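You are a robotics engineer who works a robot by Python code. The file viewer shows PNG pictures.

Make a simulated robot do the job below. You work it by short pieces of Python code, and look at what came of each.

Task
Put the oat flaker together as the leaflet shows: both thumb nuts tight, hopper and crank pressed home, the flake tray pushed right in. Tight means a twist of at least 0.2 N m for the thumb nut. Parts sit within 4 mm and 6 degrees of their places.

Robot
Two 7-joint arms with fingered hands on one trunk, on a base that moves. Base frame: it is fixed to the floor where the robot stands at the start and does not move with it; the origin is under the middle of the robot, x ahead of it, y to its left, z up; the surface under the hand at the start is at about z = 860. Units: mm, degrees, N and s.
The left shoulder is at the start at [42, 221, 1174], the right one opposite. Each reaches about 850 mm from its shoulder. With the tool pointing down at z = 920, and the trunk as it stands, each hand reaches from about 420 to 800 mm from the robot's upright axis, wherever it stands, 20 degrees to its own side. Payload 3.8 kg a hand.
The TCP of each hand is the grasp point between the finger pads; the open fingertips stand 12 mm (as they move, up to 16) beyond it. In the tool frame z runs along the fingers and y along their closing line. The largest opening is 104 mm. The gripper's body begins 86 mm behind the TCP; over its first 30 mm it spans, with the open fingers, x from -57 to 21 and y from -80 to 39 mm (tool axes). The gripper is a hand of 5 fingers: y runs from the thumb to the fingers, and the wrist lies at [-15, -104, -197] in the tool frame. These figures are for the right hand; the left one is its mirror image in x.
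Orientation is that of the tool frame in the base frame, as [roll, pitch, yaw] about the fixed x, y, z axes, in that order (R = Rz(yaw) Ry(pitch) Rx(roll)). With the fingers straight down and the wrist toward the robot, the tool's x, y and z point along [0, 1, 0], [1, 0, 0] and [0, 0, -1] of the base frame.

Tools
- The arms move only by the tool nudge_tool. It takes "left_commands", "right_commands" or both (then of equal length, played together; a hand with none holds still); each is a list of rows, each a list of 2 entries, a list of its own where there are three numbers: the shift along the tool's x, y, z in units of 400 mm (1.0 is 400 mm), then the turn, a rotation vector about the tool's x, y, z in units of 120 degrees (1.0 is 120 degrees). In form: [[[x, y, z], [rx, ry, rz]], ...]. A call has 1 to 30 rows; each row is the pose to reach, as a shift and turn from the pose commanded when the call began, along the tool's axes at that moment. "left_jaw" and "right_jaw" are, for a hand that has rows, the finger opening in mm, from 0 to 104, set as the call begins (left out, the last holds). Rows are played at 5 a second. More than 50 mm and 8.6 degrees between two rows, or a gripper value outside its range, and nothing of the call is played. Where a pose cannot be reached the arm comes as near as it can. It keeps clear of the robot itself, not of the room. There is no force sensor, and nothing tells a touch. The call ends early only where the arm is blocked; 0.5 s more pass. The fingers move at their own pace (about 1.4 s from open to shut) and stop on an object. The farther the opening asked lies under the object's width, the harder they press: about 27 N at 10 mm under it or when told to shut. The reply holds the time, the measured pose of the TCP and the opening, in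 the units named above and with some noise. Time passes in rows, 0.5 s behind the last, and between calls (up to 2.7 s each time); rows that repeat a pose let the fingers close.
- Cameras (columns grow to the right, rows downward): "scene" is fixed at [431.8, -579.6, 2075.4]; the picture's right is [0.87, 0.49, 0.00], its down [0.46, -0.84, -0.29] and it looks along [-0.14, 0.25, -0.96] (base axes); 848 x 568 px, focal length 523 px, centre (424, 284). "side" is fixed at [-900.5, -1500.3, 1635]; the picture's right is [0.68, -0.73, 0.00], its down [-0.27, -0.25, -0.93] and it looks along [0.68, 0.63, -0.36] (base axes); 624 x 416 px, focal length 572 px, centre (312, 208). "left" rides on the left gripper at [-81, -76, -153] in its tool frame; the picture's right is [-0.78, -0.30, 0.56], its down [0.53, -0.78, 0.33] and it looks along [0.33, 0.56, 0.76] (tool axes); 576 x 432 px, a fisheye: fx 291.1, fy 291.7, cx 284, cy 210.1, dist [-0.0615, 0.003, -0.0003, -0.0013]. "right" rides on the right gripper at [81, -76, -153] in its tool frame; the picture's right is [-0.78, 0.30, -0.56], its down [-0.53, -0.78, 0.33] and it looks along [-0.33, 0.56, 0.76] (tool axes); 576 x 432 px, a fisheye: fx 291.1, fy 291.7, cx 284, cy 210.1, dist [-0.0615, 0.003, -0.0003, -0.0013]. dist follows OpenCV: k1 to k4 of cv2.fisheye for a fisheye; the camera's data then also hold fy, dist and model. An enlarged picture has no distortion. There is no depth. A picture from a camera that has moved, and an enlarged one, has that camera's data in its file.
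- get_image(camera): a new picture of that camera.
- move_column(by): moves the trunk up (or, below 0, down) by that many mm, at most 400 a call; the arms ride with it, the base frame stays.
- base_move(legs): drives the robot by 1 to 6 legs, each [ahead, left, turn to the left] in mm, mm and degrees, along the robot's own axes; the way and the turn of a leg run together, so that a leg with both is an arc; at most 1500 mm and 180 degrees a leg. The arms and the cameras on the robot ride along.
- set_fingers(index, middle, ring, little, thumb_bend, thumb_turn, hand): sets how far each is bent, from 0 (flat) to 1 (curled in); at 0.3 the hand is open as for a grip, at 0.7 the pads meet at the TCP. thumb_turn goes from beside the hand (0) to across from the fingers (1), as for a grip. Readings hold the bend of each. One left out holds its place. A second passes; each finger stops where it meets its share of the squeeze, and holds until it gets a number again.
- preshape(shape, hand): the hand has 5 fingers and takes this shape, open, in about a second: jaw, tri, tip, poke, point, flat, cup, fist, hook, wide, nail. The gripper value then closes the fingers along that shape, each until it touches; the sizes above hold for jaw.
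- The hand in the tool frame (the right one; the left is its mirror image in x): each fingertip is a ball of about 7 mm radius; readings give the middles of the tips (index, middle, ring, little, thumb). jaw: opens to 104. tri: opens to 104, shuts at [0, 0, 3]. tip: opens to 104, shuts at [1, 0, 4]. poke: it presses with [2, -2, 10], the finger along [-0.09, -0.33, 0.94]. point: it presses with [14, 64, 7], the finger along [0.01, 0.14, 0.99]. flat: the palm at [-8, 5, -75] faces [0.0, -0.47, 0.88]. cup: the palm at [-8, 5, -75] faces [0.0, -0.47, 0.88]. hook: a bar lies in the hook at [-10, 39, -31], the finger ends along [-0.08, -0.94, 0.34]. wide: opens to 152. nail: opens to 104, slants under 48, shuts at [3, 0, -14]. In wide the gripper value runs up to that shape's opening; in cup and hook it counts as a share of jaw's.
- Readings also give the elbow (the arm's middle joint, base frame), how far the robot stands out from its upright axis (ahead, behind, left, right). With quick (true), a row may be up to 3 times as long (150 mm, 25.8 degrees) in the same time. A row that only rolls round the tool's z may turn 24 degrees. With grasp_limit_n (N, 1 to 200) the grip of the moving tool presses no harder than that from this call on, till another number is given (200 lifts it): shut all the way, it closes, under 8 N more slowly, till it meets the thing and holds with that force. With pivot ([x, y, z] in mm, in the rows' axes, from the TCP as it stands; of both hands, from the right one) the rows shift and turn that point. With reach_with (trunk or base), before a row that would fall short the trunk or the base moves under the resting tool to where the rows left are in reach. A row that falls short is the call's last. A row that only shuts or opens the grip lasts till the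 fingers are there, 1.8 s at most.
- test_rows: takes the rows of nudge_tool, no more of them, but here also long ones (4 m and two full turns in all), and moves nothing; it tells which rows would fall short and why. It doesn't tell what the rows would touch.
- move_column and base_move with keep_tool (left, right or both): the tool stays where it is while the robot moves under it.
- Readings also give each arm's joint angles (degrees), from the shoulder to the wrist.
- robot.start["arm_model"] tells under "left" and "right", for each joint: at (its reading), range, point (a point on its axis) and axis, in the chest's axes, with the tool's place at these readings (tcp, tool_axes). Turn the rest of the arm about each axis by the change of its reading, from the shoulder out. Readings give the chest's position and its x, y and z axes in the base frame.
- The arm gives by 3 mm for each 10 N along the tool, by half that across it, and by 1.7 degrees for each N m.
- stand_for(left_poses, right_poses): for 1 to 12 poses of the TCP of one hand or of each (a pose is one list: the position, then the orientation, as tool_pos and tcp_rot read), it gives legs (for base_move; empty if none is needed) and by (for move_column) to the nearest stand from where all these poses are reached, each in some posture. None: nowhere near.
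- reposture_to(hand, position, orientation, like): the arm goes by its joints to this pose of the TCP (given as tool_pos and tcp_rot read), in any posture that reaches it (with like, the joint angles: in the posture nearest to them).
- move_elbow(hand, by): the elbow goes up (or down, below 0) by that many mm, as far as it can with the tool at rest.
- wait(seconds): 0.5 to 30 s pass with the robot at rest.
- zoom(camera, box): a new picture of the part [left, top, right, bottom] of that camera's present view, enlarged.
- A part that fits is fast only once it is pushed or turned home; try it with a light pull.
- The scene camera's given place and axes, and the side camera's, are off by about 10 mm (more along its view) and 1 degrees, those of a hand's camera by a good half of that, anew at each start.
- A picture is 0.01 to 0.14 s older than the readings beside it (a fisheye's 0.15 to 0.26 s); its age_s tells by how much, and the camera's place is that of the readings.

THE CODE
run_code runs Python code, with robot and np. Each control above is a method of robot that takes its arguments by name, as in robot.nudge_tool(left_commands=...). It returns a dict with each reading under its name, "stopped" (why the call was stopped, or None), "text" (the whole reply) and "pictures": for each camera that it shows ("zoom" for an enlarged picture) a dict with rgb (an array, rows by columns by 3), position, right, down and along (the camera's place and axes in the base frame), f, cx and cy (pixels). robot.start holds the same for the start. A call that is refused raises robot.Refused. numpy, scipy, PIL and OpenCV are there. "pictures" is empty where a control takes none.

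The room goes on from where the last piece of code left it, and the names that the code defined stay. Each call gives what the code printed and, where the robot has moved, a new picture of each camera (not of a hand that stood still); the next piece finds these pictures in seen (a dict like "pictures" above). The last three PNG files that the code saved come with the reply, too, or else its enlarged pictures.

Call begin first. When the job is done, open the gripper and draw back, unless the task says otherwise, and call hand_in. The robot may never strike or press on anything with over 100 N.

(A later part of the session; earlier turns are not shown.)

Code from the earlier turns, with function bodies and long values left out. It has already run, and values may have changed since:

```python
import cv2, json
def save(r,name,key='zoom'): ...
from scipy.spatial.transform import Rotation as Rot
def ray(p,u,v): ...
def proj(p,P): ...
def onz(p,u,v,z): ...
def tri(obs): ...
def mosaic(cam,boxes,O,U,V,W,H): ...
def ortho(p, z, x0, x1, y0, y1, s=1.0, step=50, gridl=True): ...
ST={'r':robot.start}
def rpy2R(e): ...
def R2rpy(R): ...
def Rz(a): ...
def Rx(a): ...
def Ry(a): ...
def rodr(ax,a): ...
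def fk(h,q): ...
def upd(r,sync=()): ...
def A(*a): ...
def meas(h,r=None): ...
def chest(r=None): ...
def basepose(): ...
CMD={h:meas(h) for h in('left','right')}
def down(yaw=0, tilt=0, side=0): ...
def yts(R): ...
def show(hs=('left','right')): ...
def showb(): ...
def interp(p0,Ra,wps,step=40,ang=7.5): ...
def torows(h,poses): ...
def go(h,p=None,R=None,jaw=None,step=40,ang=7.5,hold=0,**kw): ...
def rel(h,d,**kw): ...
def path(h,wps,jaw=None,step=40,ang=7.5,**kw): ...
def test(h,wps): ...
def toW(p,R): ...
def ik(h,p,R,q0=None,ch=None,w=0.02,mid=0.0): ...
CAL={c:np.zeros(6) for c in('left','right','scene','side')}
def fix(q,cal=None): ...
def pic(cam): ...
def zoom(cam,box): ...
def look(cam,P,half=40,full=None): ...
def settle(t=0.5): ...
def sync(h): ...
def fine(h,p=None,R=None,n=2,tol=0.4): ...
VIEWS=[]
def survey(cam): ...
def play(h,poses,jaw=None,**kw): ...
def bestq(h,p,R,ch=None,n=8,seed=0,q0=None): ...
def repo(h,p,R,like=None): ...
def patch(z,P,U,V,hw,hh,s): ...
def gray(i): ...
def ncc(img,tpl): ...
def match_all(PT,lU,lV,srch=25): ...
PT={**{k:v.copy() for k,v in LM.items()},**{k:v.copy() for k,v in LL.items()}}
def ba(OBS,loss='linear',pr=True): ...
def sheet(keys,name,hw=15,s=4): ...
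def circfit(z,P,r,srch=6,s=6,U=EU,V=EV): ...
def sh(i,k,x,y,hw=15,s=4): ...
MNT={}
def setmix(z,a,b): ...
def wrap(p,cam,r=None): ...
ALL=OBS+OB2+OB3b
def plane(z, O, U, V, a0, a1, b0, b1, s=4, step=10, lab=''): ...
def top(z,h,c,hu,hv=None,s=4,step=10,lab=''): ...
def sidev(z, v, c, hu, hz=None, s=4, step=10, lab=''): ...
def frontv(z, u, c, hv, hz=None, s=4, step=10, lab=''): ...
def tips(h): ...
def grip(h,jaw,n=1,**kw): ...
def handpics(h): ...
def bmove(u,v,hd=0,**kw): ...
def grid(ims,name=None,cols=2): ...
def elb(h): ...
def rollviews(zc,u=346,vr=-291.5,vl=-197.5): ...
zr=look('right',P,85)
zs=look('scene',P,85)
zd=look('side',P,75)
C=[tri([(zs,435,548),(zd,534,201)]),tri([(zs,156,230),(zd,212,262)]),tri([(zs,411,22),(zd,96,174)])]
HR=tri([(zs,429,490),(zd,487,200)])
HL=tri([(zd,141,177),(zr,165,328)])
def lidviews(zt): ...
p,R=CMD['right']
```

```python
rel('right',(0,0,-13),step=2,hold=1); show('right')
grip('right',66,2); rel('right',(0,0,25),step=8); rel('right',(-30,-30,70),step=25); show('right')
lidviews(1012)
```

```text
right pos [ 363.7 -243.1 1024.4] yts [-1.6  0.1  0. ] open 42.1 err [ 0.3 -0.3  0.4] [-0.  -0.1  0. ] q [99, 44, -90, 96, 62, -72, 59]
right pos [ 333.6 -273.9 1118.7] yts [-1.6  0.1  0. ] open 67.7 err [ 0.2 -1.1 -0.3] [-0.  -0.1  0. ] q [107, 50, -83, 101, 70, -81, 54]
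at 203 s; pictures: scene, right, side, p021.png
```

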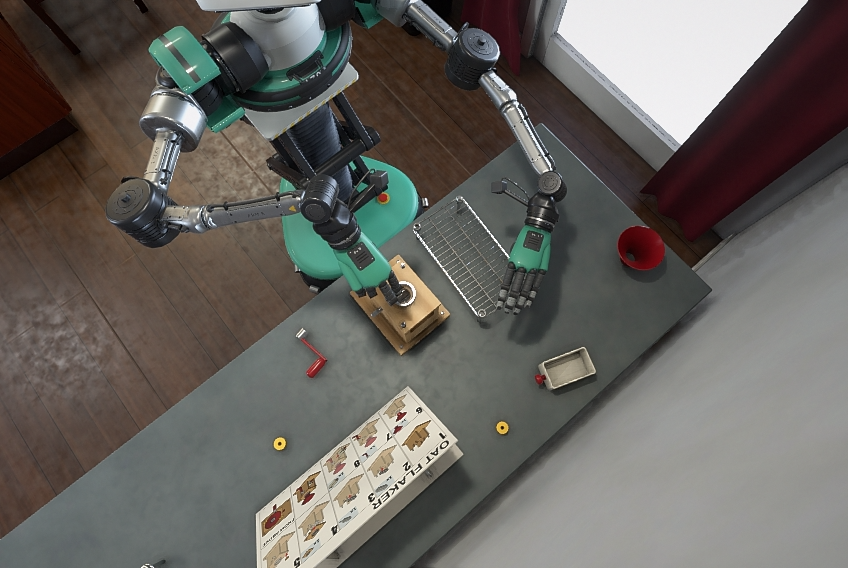

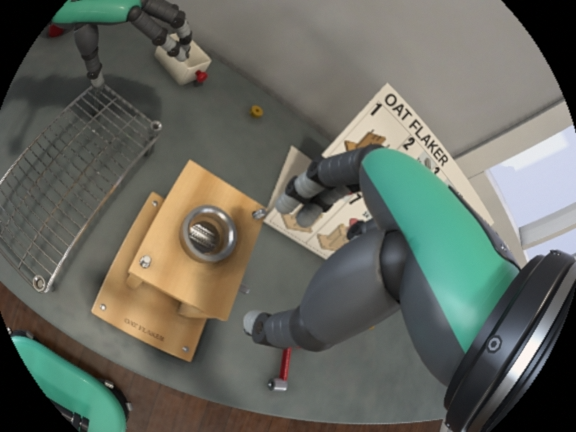

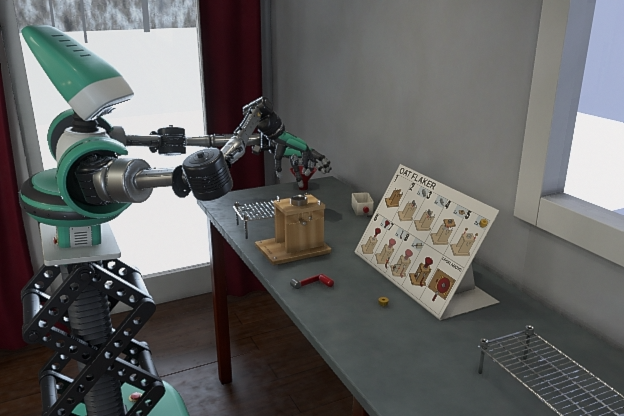

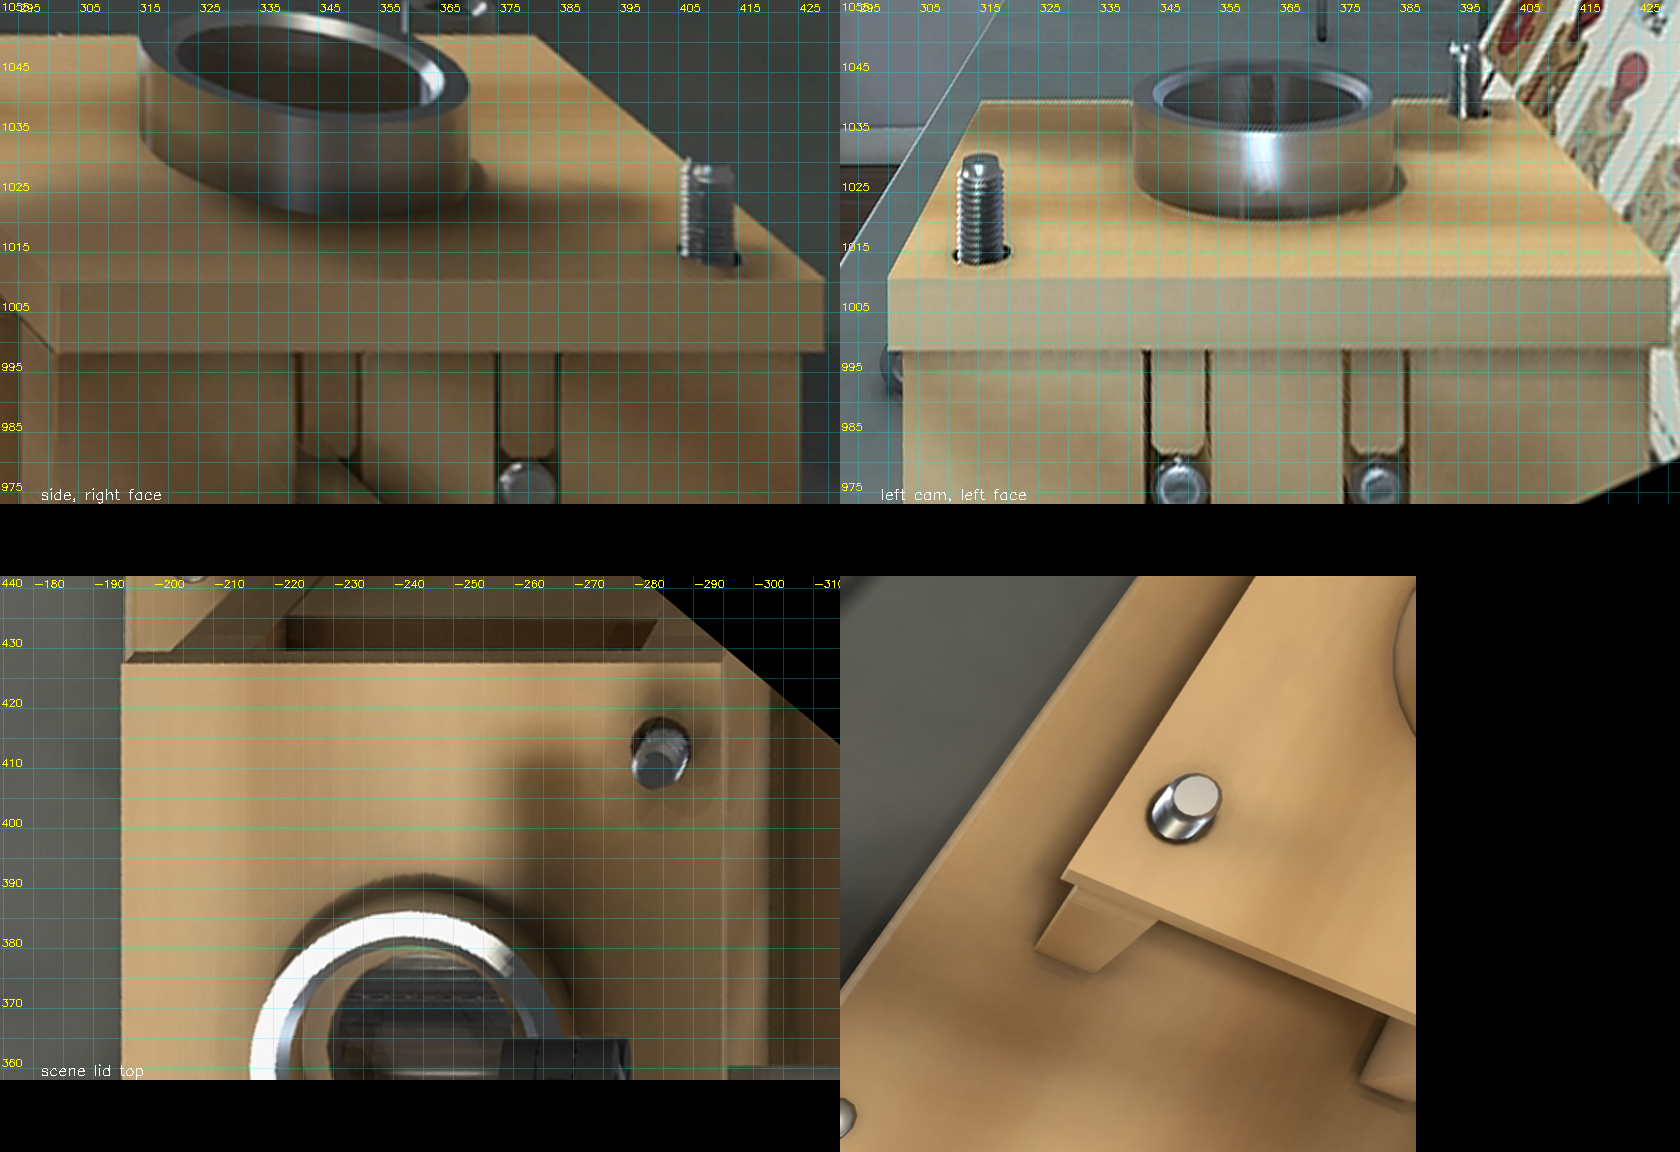

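```python
path('left',[((330,60,1130),down(-40,25)),((200,150,1200),down(-10,15))])
N2=PT['N2']; Rg=down(-10)
print(test('right',[((330,-500,1100),Rg),((N2[0],N2[1],1000),Rg),((N2[0],N2[1],874),Rg)]).split('\n')[0])
print(bestq('right',(N2[0],N2[1],874),Rg))
zd=look('side',N2-A(0,0,8),25); zs=look('scene',N2,25)
vd=zd['along'].copy(); d=N2-zd['position']; d[2]=0; d/=np.linalg.norm(d); U=np.cross(d,A(0,0,1))
grid([plane(zd,(N2[0],N2[1],0),U,(0,0,1),-25,25,850,890,12,5),top(zs,875,N2,20,20,12,5)],cols=2)
```

```text
every row is in reach
(array([ 69.02,  45.17, -48.9 ,  30.85,  69.79, -48.63, -12.45]), np.float64(0.0029485811003453913))
at 206 s; pictures: scene, left, side, p022.png
```

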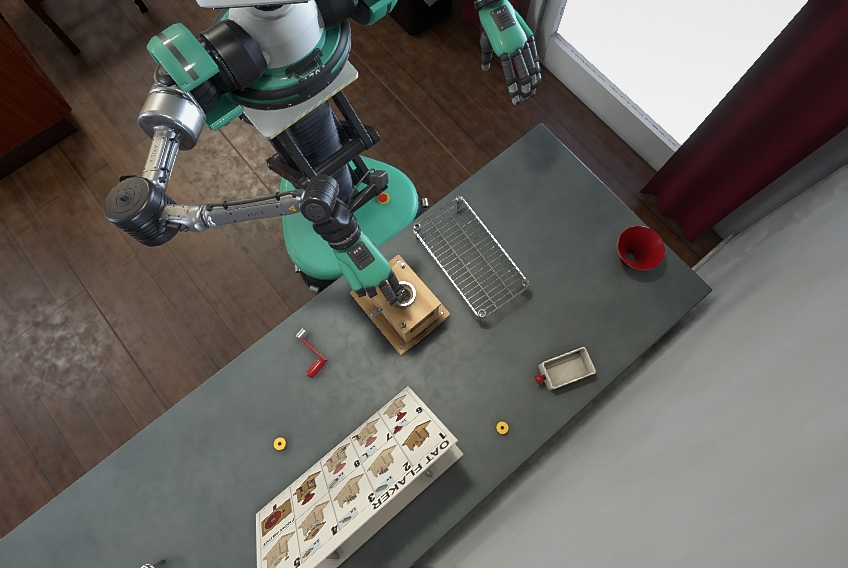

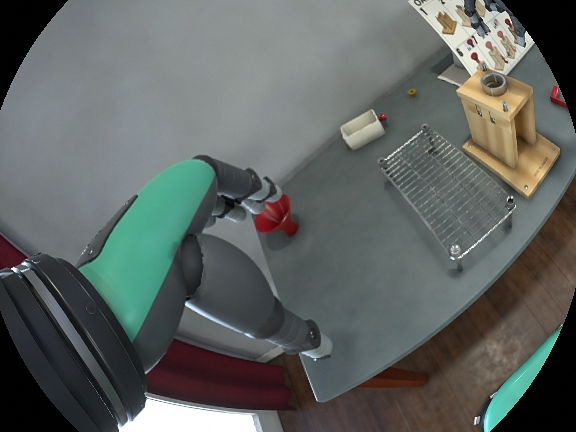

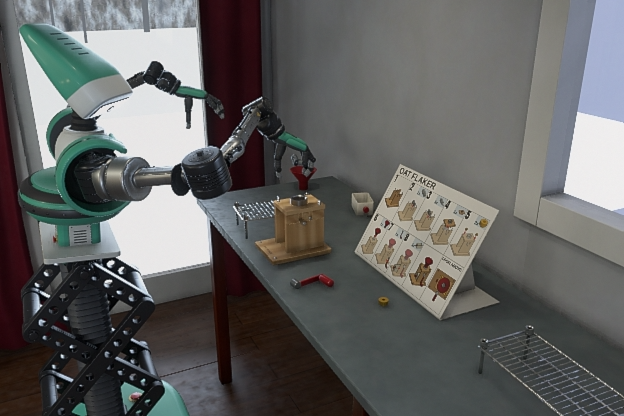

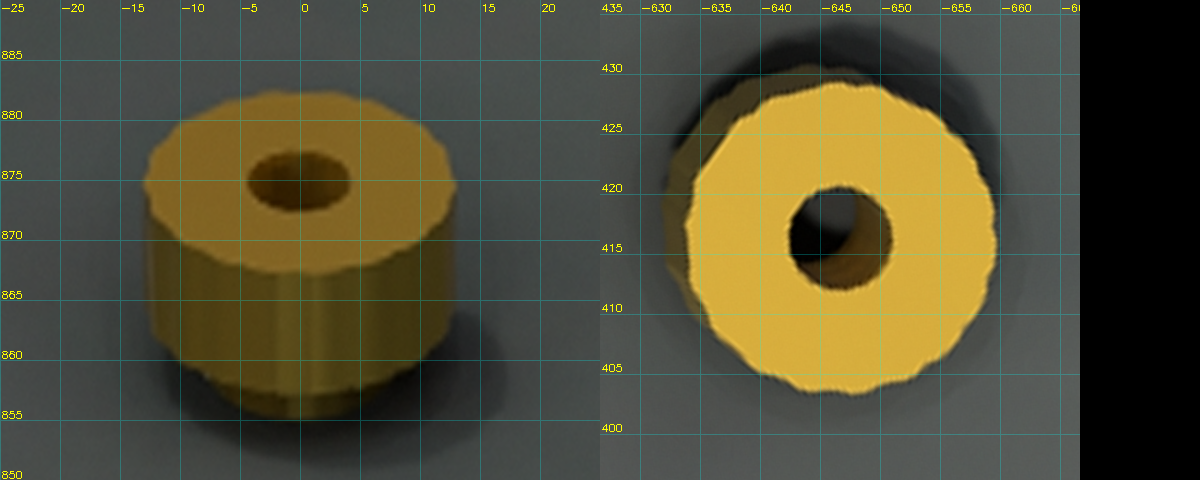

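```python
go('right',(330,-300,1120),down(0),jaw=42)
bmove(-200,-400,0)
Rg=down(0)
go('right',(N2[0]-1,N2[1],1000),Rg); go('right',(N2[0]-1,N2[1],910),Rg,step=20); settle(); show('right'); tips('right')
z=look('right',N2,40); Q,c=circfit(z,N2,12.8,5); print(Q,c, 'in tool',z['tR'].T@(Q-z['tp']))
grid([top(z,875,N2,25,25,10,5),z],cols=2)
```

```text
base [-203.4 -398.7    0.5] chest [-205.1 -399.2 1199.1] trunk [-271.0, 186.0] t 210.3
right pos [ 414.4 -647.6  911.3] yts [-0.2  0.1  0.1] open 41.2 err [-0.7 -0.9  1.3] [ 0.1 -0.1 -0.2] q [87, 53, -92, 90, 57, -53, 49]
right tri open 41.2 bend [0.54, 0.54, 0.95, 0.97, 0.54, 1.0] tips [[8.6, 28.0, 4.2], [-9.4, 27.5, 5.1], [-25.3, -7.4, -54.8], [-35.4, -8.1, -61.5], [0.4, -29.0, 3.2]]
[ 418.47 -646.66  875.  ] 11.944354110215944 in tool [ 0.89  4.   36.31]
at 214 s; pictures: scene, right, left, side, p023.png
```

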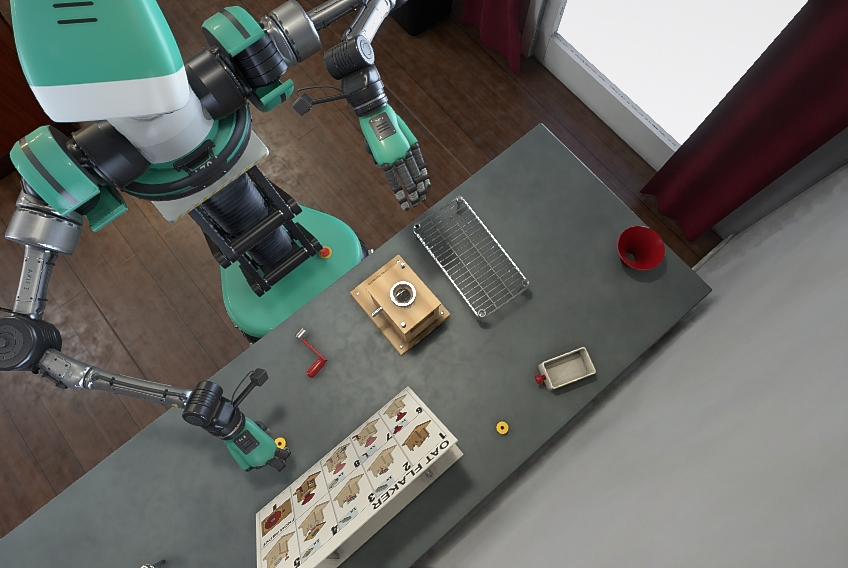

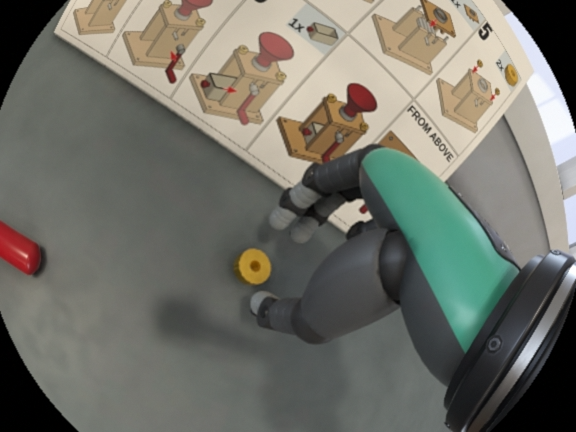

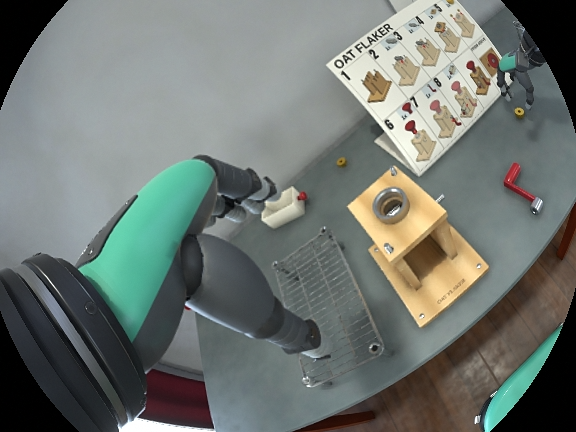

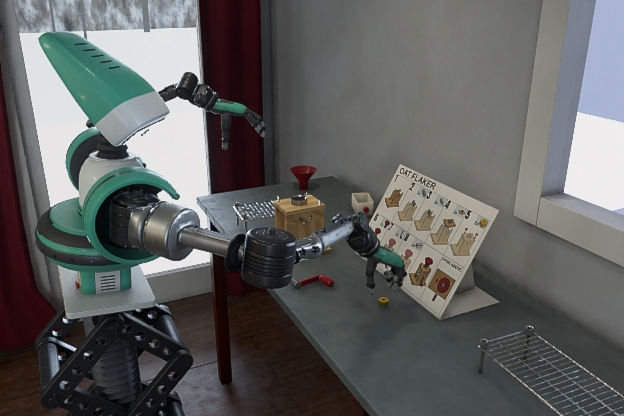

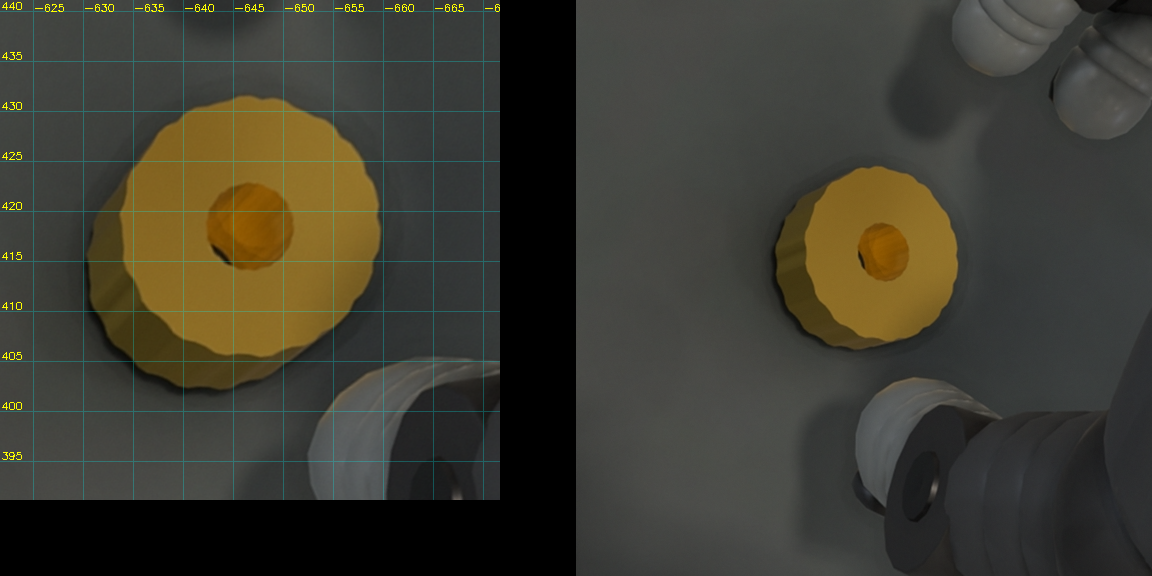

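```python
def toolcam(z):
    # the camera in the tool frame, by the fixed mount
    c=CAL[z['cam']]; q=dict(z); M=Rot.from_rotvec(c[3:],degrees=True).as_matrix()@MNT[z['cam']][1]
    q['position']=MNT[z['cam']][0]+c[:3]; q['right'],q['down'],q['along']=M.T; return q
def drawtips(z,h='right',extra=()):
    q=toolcam(z); im=z['rgb'].copy()
    for t in np.array(ST['r'][h+'_fingertips'])[[0,1,4]]:
        uv=proj(q,t); d=t-q['position']; r=7*q['f']/(d@q['along'])
        cv2.circle(im,tuple(int(round(x)) for x in uv),int(r),(0,255,0),1)
    for P in extra: cv2.drawMarker(im,tuple(int(round(x)) for x in proj(q,P)),(0,255,255),0,10,1)
    return im
def nut_in_tool(z,guess=(0,1,-1.5),srch=6):
    q=toolcam(z); best=[]
    for dz in np.arange(-5,5.1,1.0):
        P=A(*guess)+A(0,0,dz); Q,c=circfit(q,P,12.8,srch,U=A(1,0,0),V=A(0,1,0)); best.append((c,Q))
    return max(best,key=lambda b:b[0])
rel('right',(2,0.7,-25),step=8); rel('right',(0,0,-12.3),step=4,hold=1); show('right')
z=look('right',N2,40); q=toolcam(z)
Q,c=circfit(q,A(0,1,-1.5),12.8,6,U=A(1,0,0),V=A(0,1,0)); print(Q,c)
zd=look('side',N2,40)
grid([drawtips(z,extra=[(0,1,-1.5)]),plane(zd,(N2[0],N2[1],0),U,(0,0,1),-40,40,850,905,10,5)],cols=2)
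```

```text
right pos [ 415.1 -646.5  873.2] yts [-0.2  0.1  0.1] open 41.2 err [-2.  -0.5  0.5] [ 0.1 -0.1 -0.2] q [83, 52, -93, 87, 54, -50, 50]
[ 0.83  0.83 -1.5 ] 11.313361439760785
at 216 s; pictures: scene, right, side, p024.png
```

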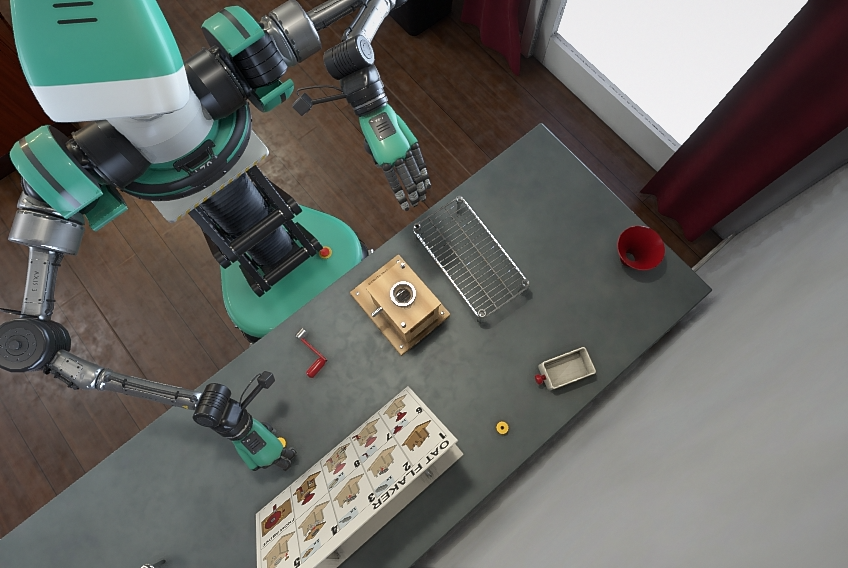

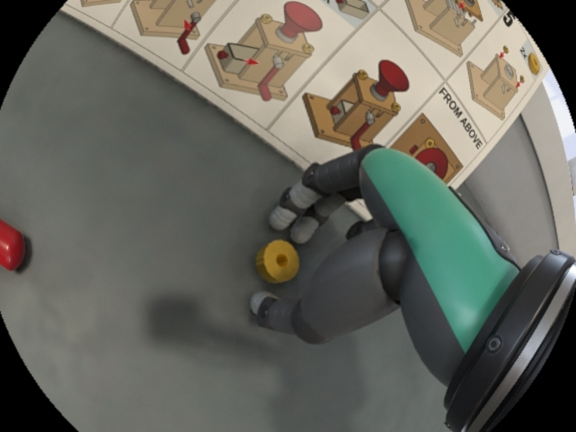

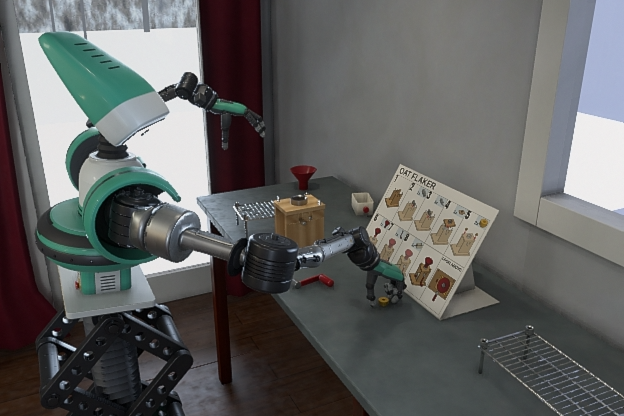

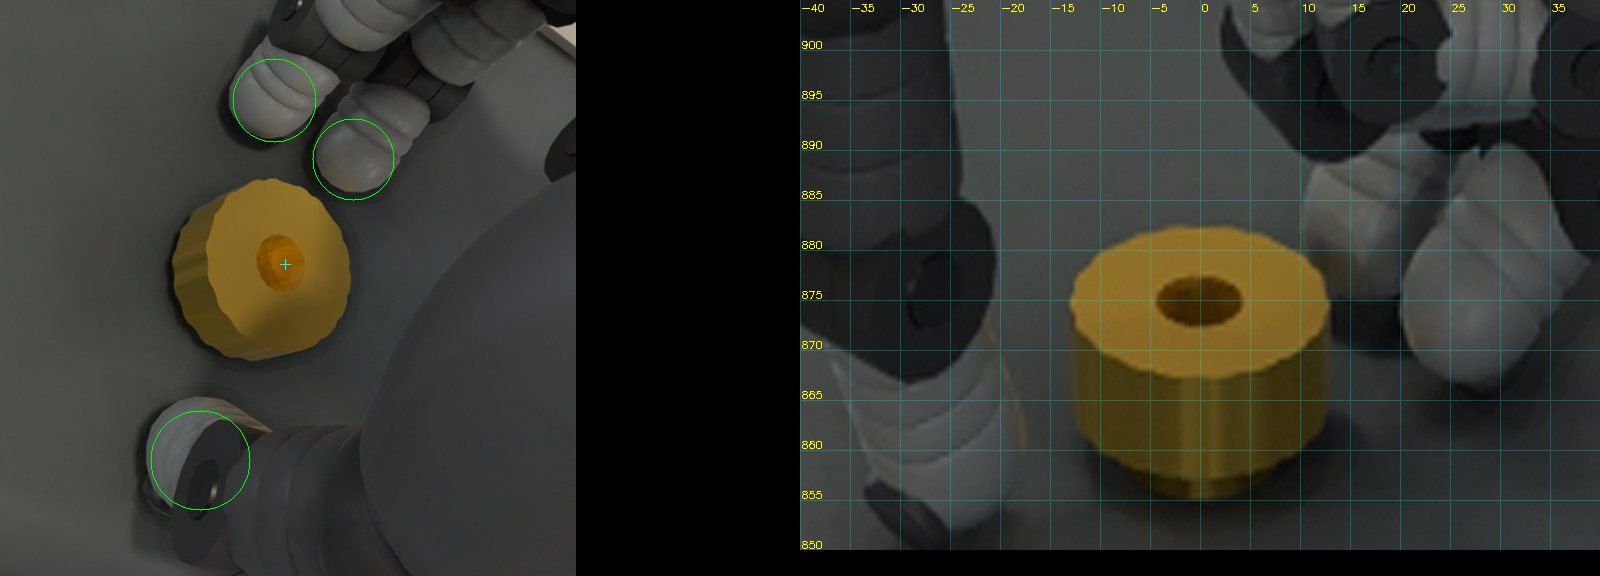

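```python
grip('right',12,2); tips('right'); show('right')
z1=look('right',N2,40); zd1=look('side',N2,40)
rel('right',(0,0,30),step=6,hold=1); tips('right')
p,R=meas('right'); z=look('right',p,40); q=toolcam(z)
Q,c=circfit(q,A(0,1,-1.5),12.8,6,U=A(1,0,0),V=A(0,1,0)); print(Q,c)
zd=look('side',p,40)
grid([drawtips(z1,extra=[(0,1,-1.5)]),plane(zd1,(N2[0],N2[1],0),U,(0,0,1),-40,40,850,905,10,5),drawtips(z,extra=[(0,1,-1.5)]),plane(zd,(N2[0],N2[1],0),U,(0,0,1),-40,40,880,935,10,5)],cols=2)
```

```text
right tri open 15.7 bend [0.65, 0.64, 0.99, 1.0, 0.63, 1.0] tips [[8.6, 13.3, 3.5], [-9.6, 16.2, 4.1], [-24.8, -8.0, -61.9], [-35.9, -6.4, -67.5], [-0.4, -17.1, 2.8]]
right pos [ 415.3 -646.5  873. ] yts [-0.2  0.1  0.1] open 15.7 err [-1.9 -0.6  0.3] [ 0.1 -0.1 -0.2] q [83, 52, -93, 87, 54, -50, 50]
right tri open 17.1 bend [0.65, 0.63, 1.0, 1.0, 0.62, 1.0] tips [[8.6, 13.3, 3.5], [-9.4, 16.2, 3.6], [-25.0, -3.5, -65.6], [-37.2, -5.2, -70.7], [0.3, -17.8, 2.9]]
[-0.83  0.83 -1.5 ] 8.981729253693368
at 219 s; pictures: scene, right, side, p025.png
```

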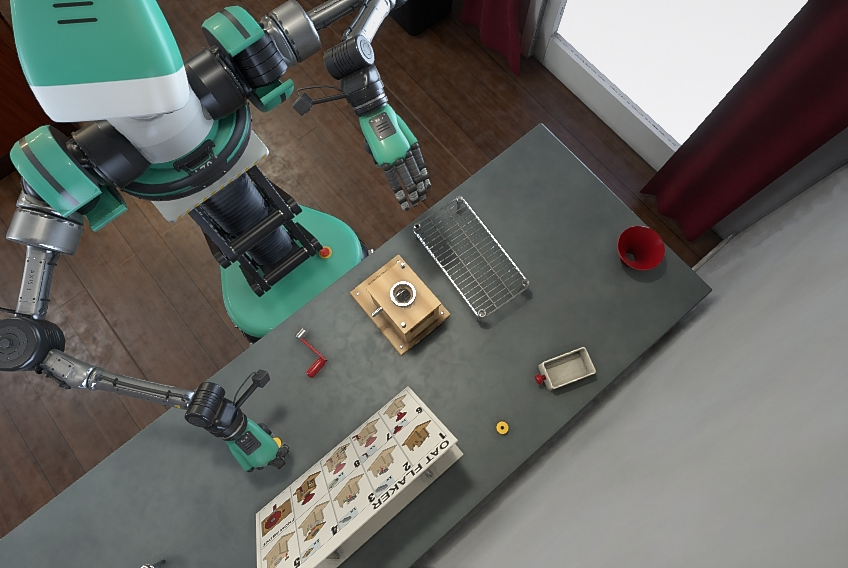

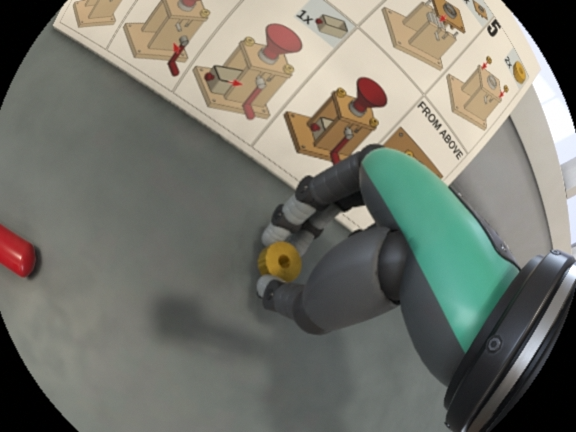

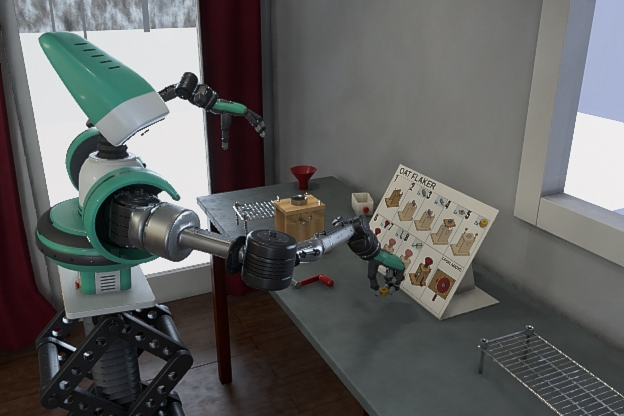

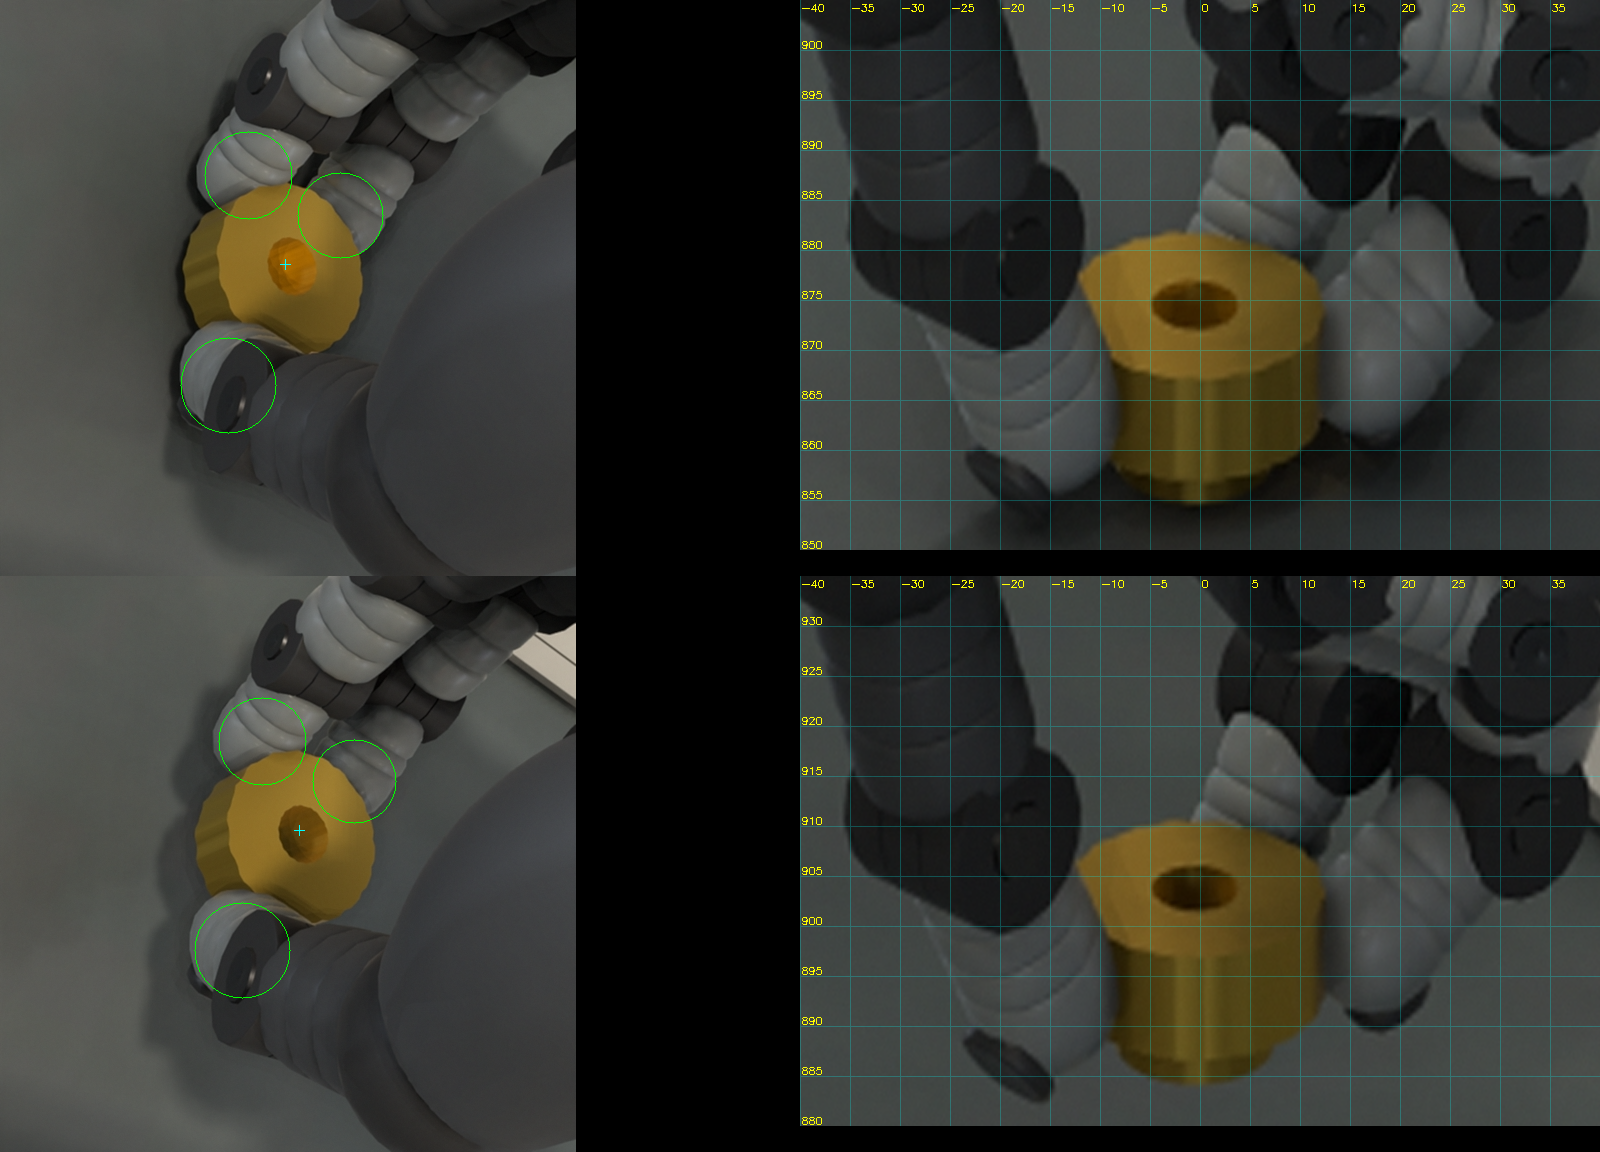

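```python
go('right',(380,-600,1000),Rg,step=25); go('right',(380,-590,1120),Rg,step=30)
bmove(-200,-100,0)
path('left',[((360,70,1120),down(-40,25)),((540,-70,1020),down(-60,35))]); show('left')
SR=A(411.5,-284.5,1026.8); SL=A(313,-204.4,1026.8)
go('right',SR+A(0,0,70),down(70),step=25,ang=6)
print(test('right',[(SR+A(0,0,15),down(y)) for y in (70,40,10,-20,-50,-80)]))
go('right',SR+A(-0.5,-0.5,24),down(70),step=10); settle(); show('right'); tips('right')
print({k:v for k,v in ST['r'].items() if 'allow' in k})
P=SR+A(0,0,10)
zr=look('right',P,35); zl=look('left',P,35); zs=look('scene',P,35); zd=look('side',P,35)
grid([zr,zl,zs,zd],cols=2)
```

```text
base [-197.6  -99.4    0.3] chest [-200.6 -102.1 1197.5] trunk [-269.0, 187.0] t 225.8
left pos [ 541.1  -67.2 1019.4] yts [-60.   35.    0.2] open 103.9 err [ 1.1  2.8 -0.6] [ 0.1 -0.2  0.1] q [85, 7, -66, 17, 136, -53, -80]
every row is in reach
right fingertips at the last pose, as now bent (base frame): [[289.0, -427.0, 1036.0], [270.0, -426.0, 1038.0], [259.0, -403.0, 1107.0], [247.0, -400.0, 1111.0], [286.0, -395.0, 1037.0]]
right pos [ 410.7 -285.2 1049. ] yts [69.9  0.2  0. ] open 15.6 err [-0.3 -0.2 -1.8] [ 0.2 -0.1 -0.1] q [90, 40, -71, 65, 107, -76, -47]
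right tri open 15.6 bend [0.65, 0.63, 1.0, 1.0, 0.63, 1.0] tips [[10.3, 12.8, 3.2], [-8.9, 15.8, 4.4], [-25.0, -3.5, -65.6], [-37.2, -5.2, -70.7], [1.0, -17.8, 3.0]]
{}
at 235 s; pictures: scene, right, left, side, p026.png
```

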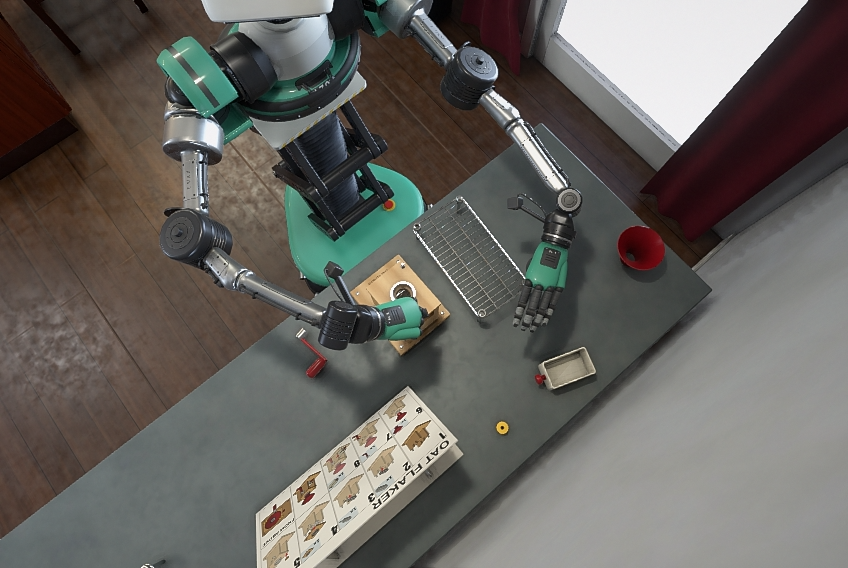

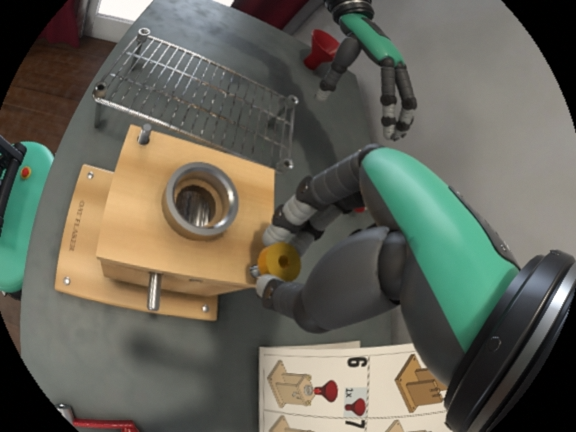

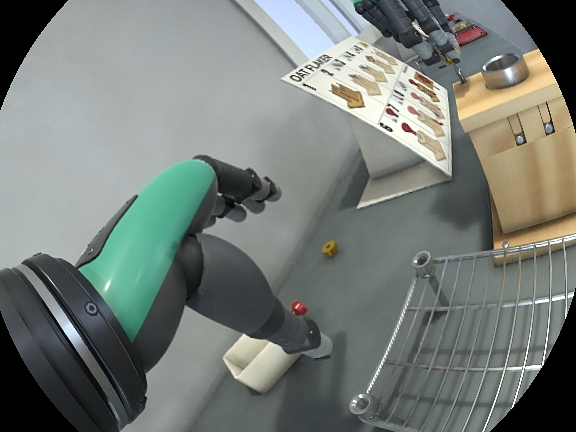

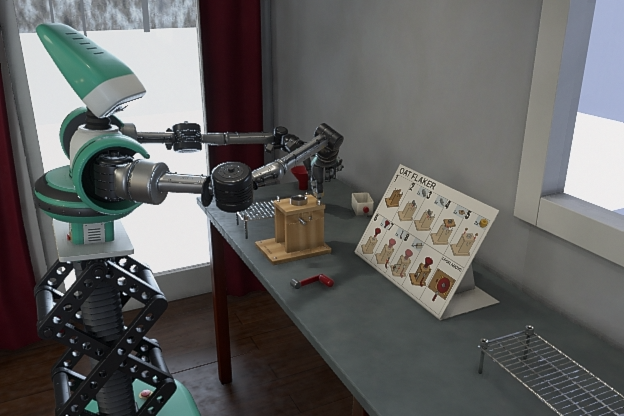

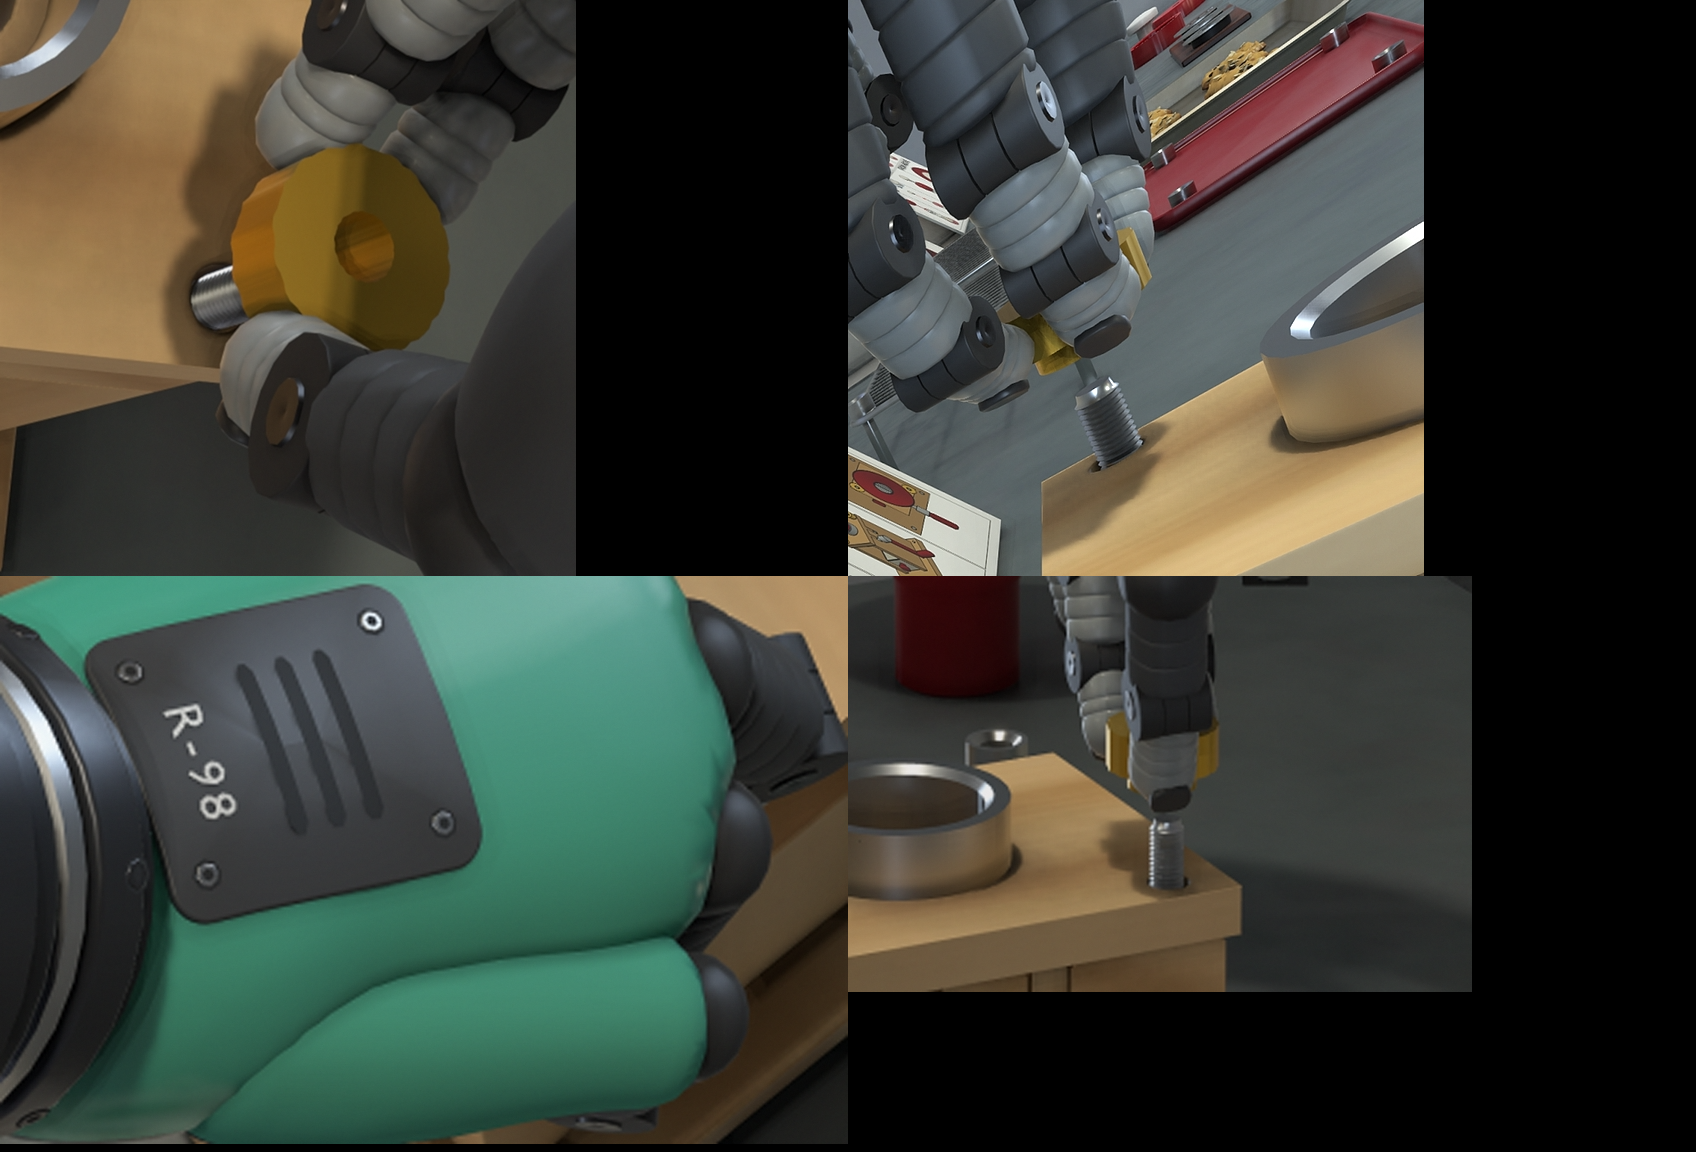

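```python
def vplane(z,P,hw=25,z0=1008,z1=1060,s=11,lab=''):
    d=np.array(P)-z['position']; d[2]=0; d/=np.linalg.norm(d); U=np.cross(d,A(0,0,1))
    return plane(z,(P[0],P[1],0),U,(0,0,1),-hw,hw,z0,z1,s,5,lab+' right=(%.2f,%.2f)'%(U[0],U[1]))
def nutviews(S,zn=None,**kw):
    P=S+A(0,0,5); zr=look('right',P,32); zl=look('left',P,35); zd=look('side',P,35)
    ims=[vplane(zl,S,lab='left',**kw) if zl else None,vplane(zd,S,lab='side',**kw),vplane(zr,S,lab='right',**kw) if zr else None]
    grid(ims,cols=3); return zr,zl,zd
go('right',None,down(0),ang=7); settle(); show('right')
zr,zl,zd=nutviews(SR)
q=toolcam(zr); print(circfit(q,A(0,1,-1.5),12.8,6,U=A(1,0,0),V=A(0,1,0)))
grid([zr,zl,zd],cols=3)
```

```text
right pos [ 411.6 -284.3 1049. ] yts [ 0.2  0.3 -0.1] open 16.4 err [ 0.6  0.7 -1.8] [-0.1 -0.3  0.2] q [97, 47, -84, 93, 64, -72, 49]
(array([-1.67,  0.83, -1.5 ]), np.float64(8.808782686666635))
at 238 s; pictures: scene, right, side, p027.png, p028.png
```

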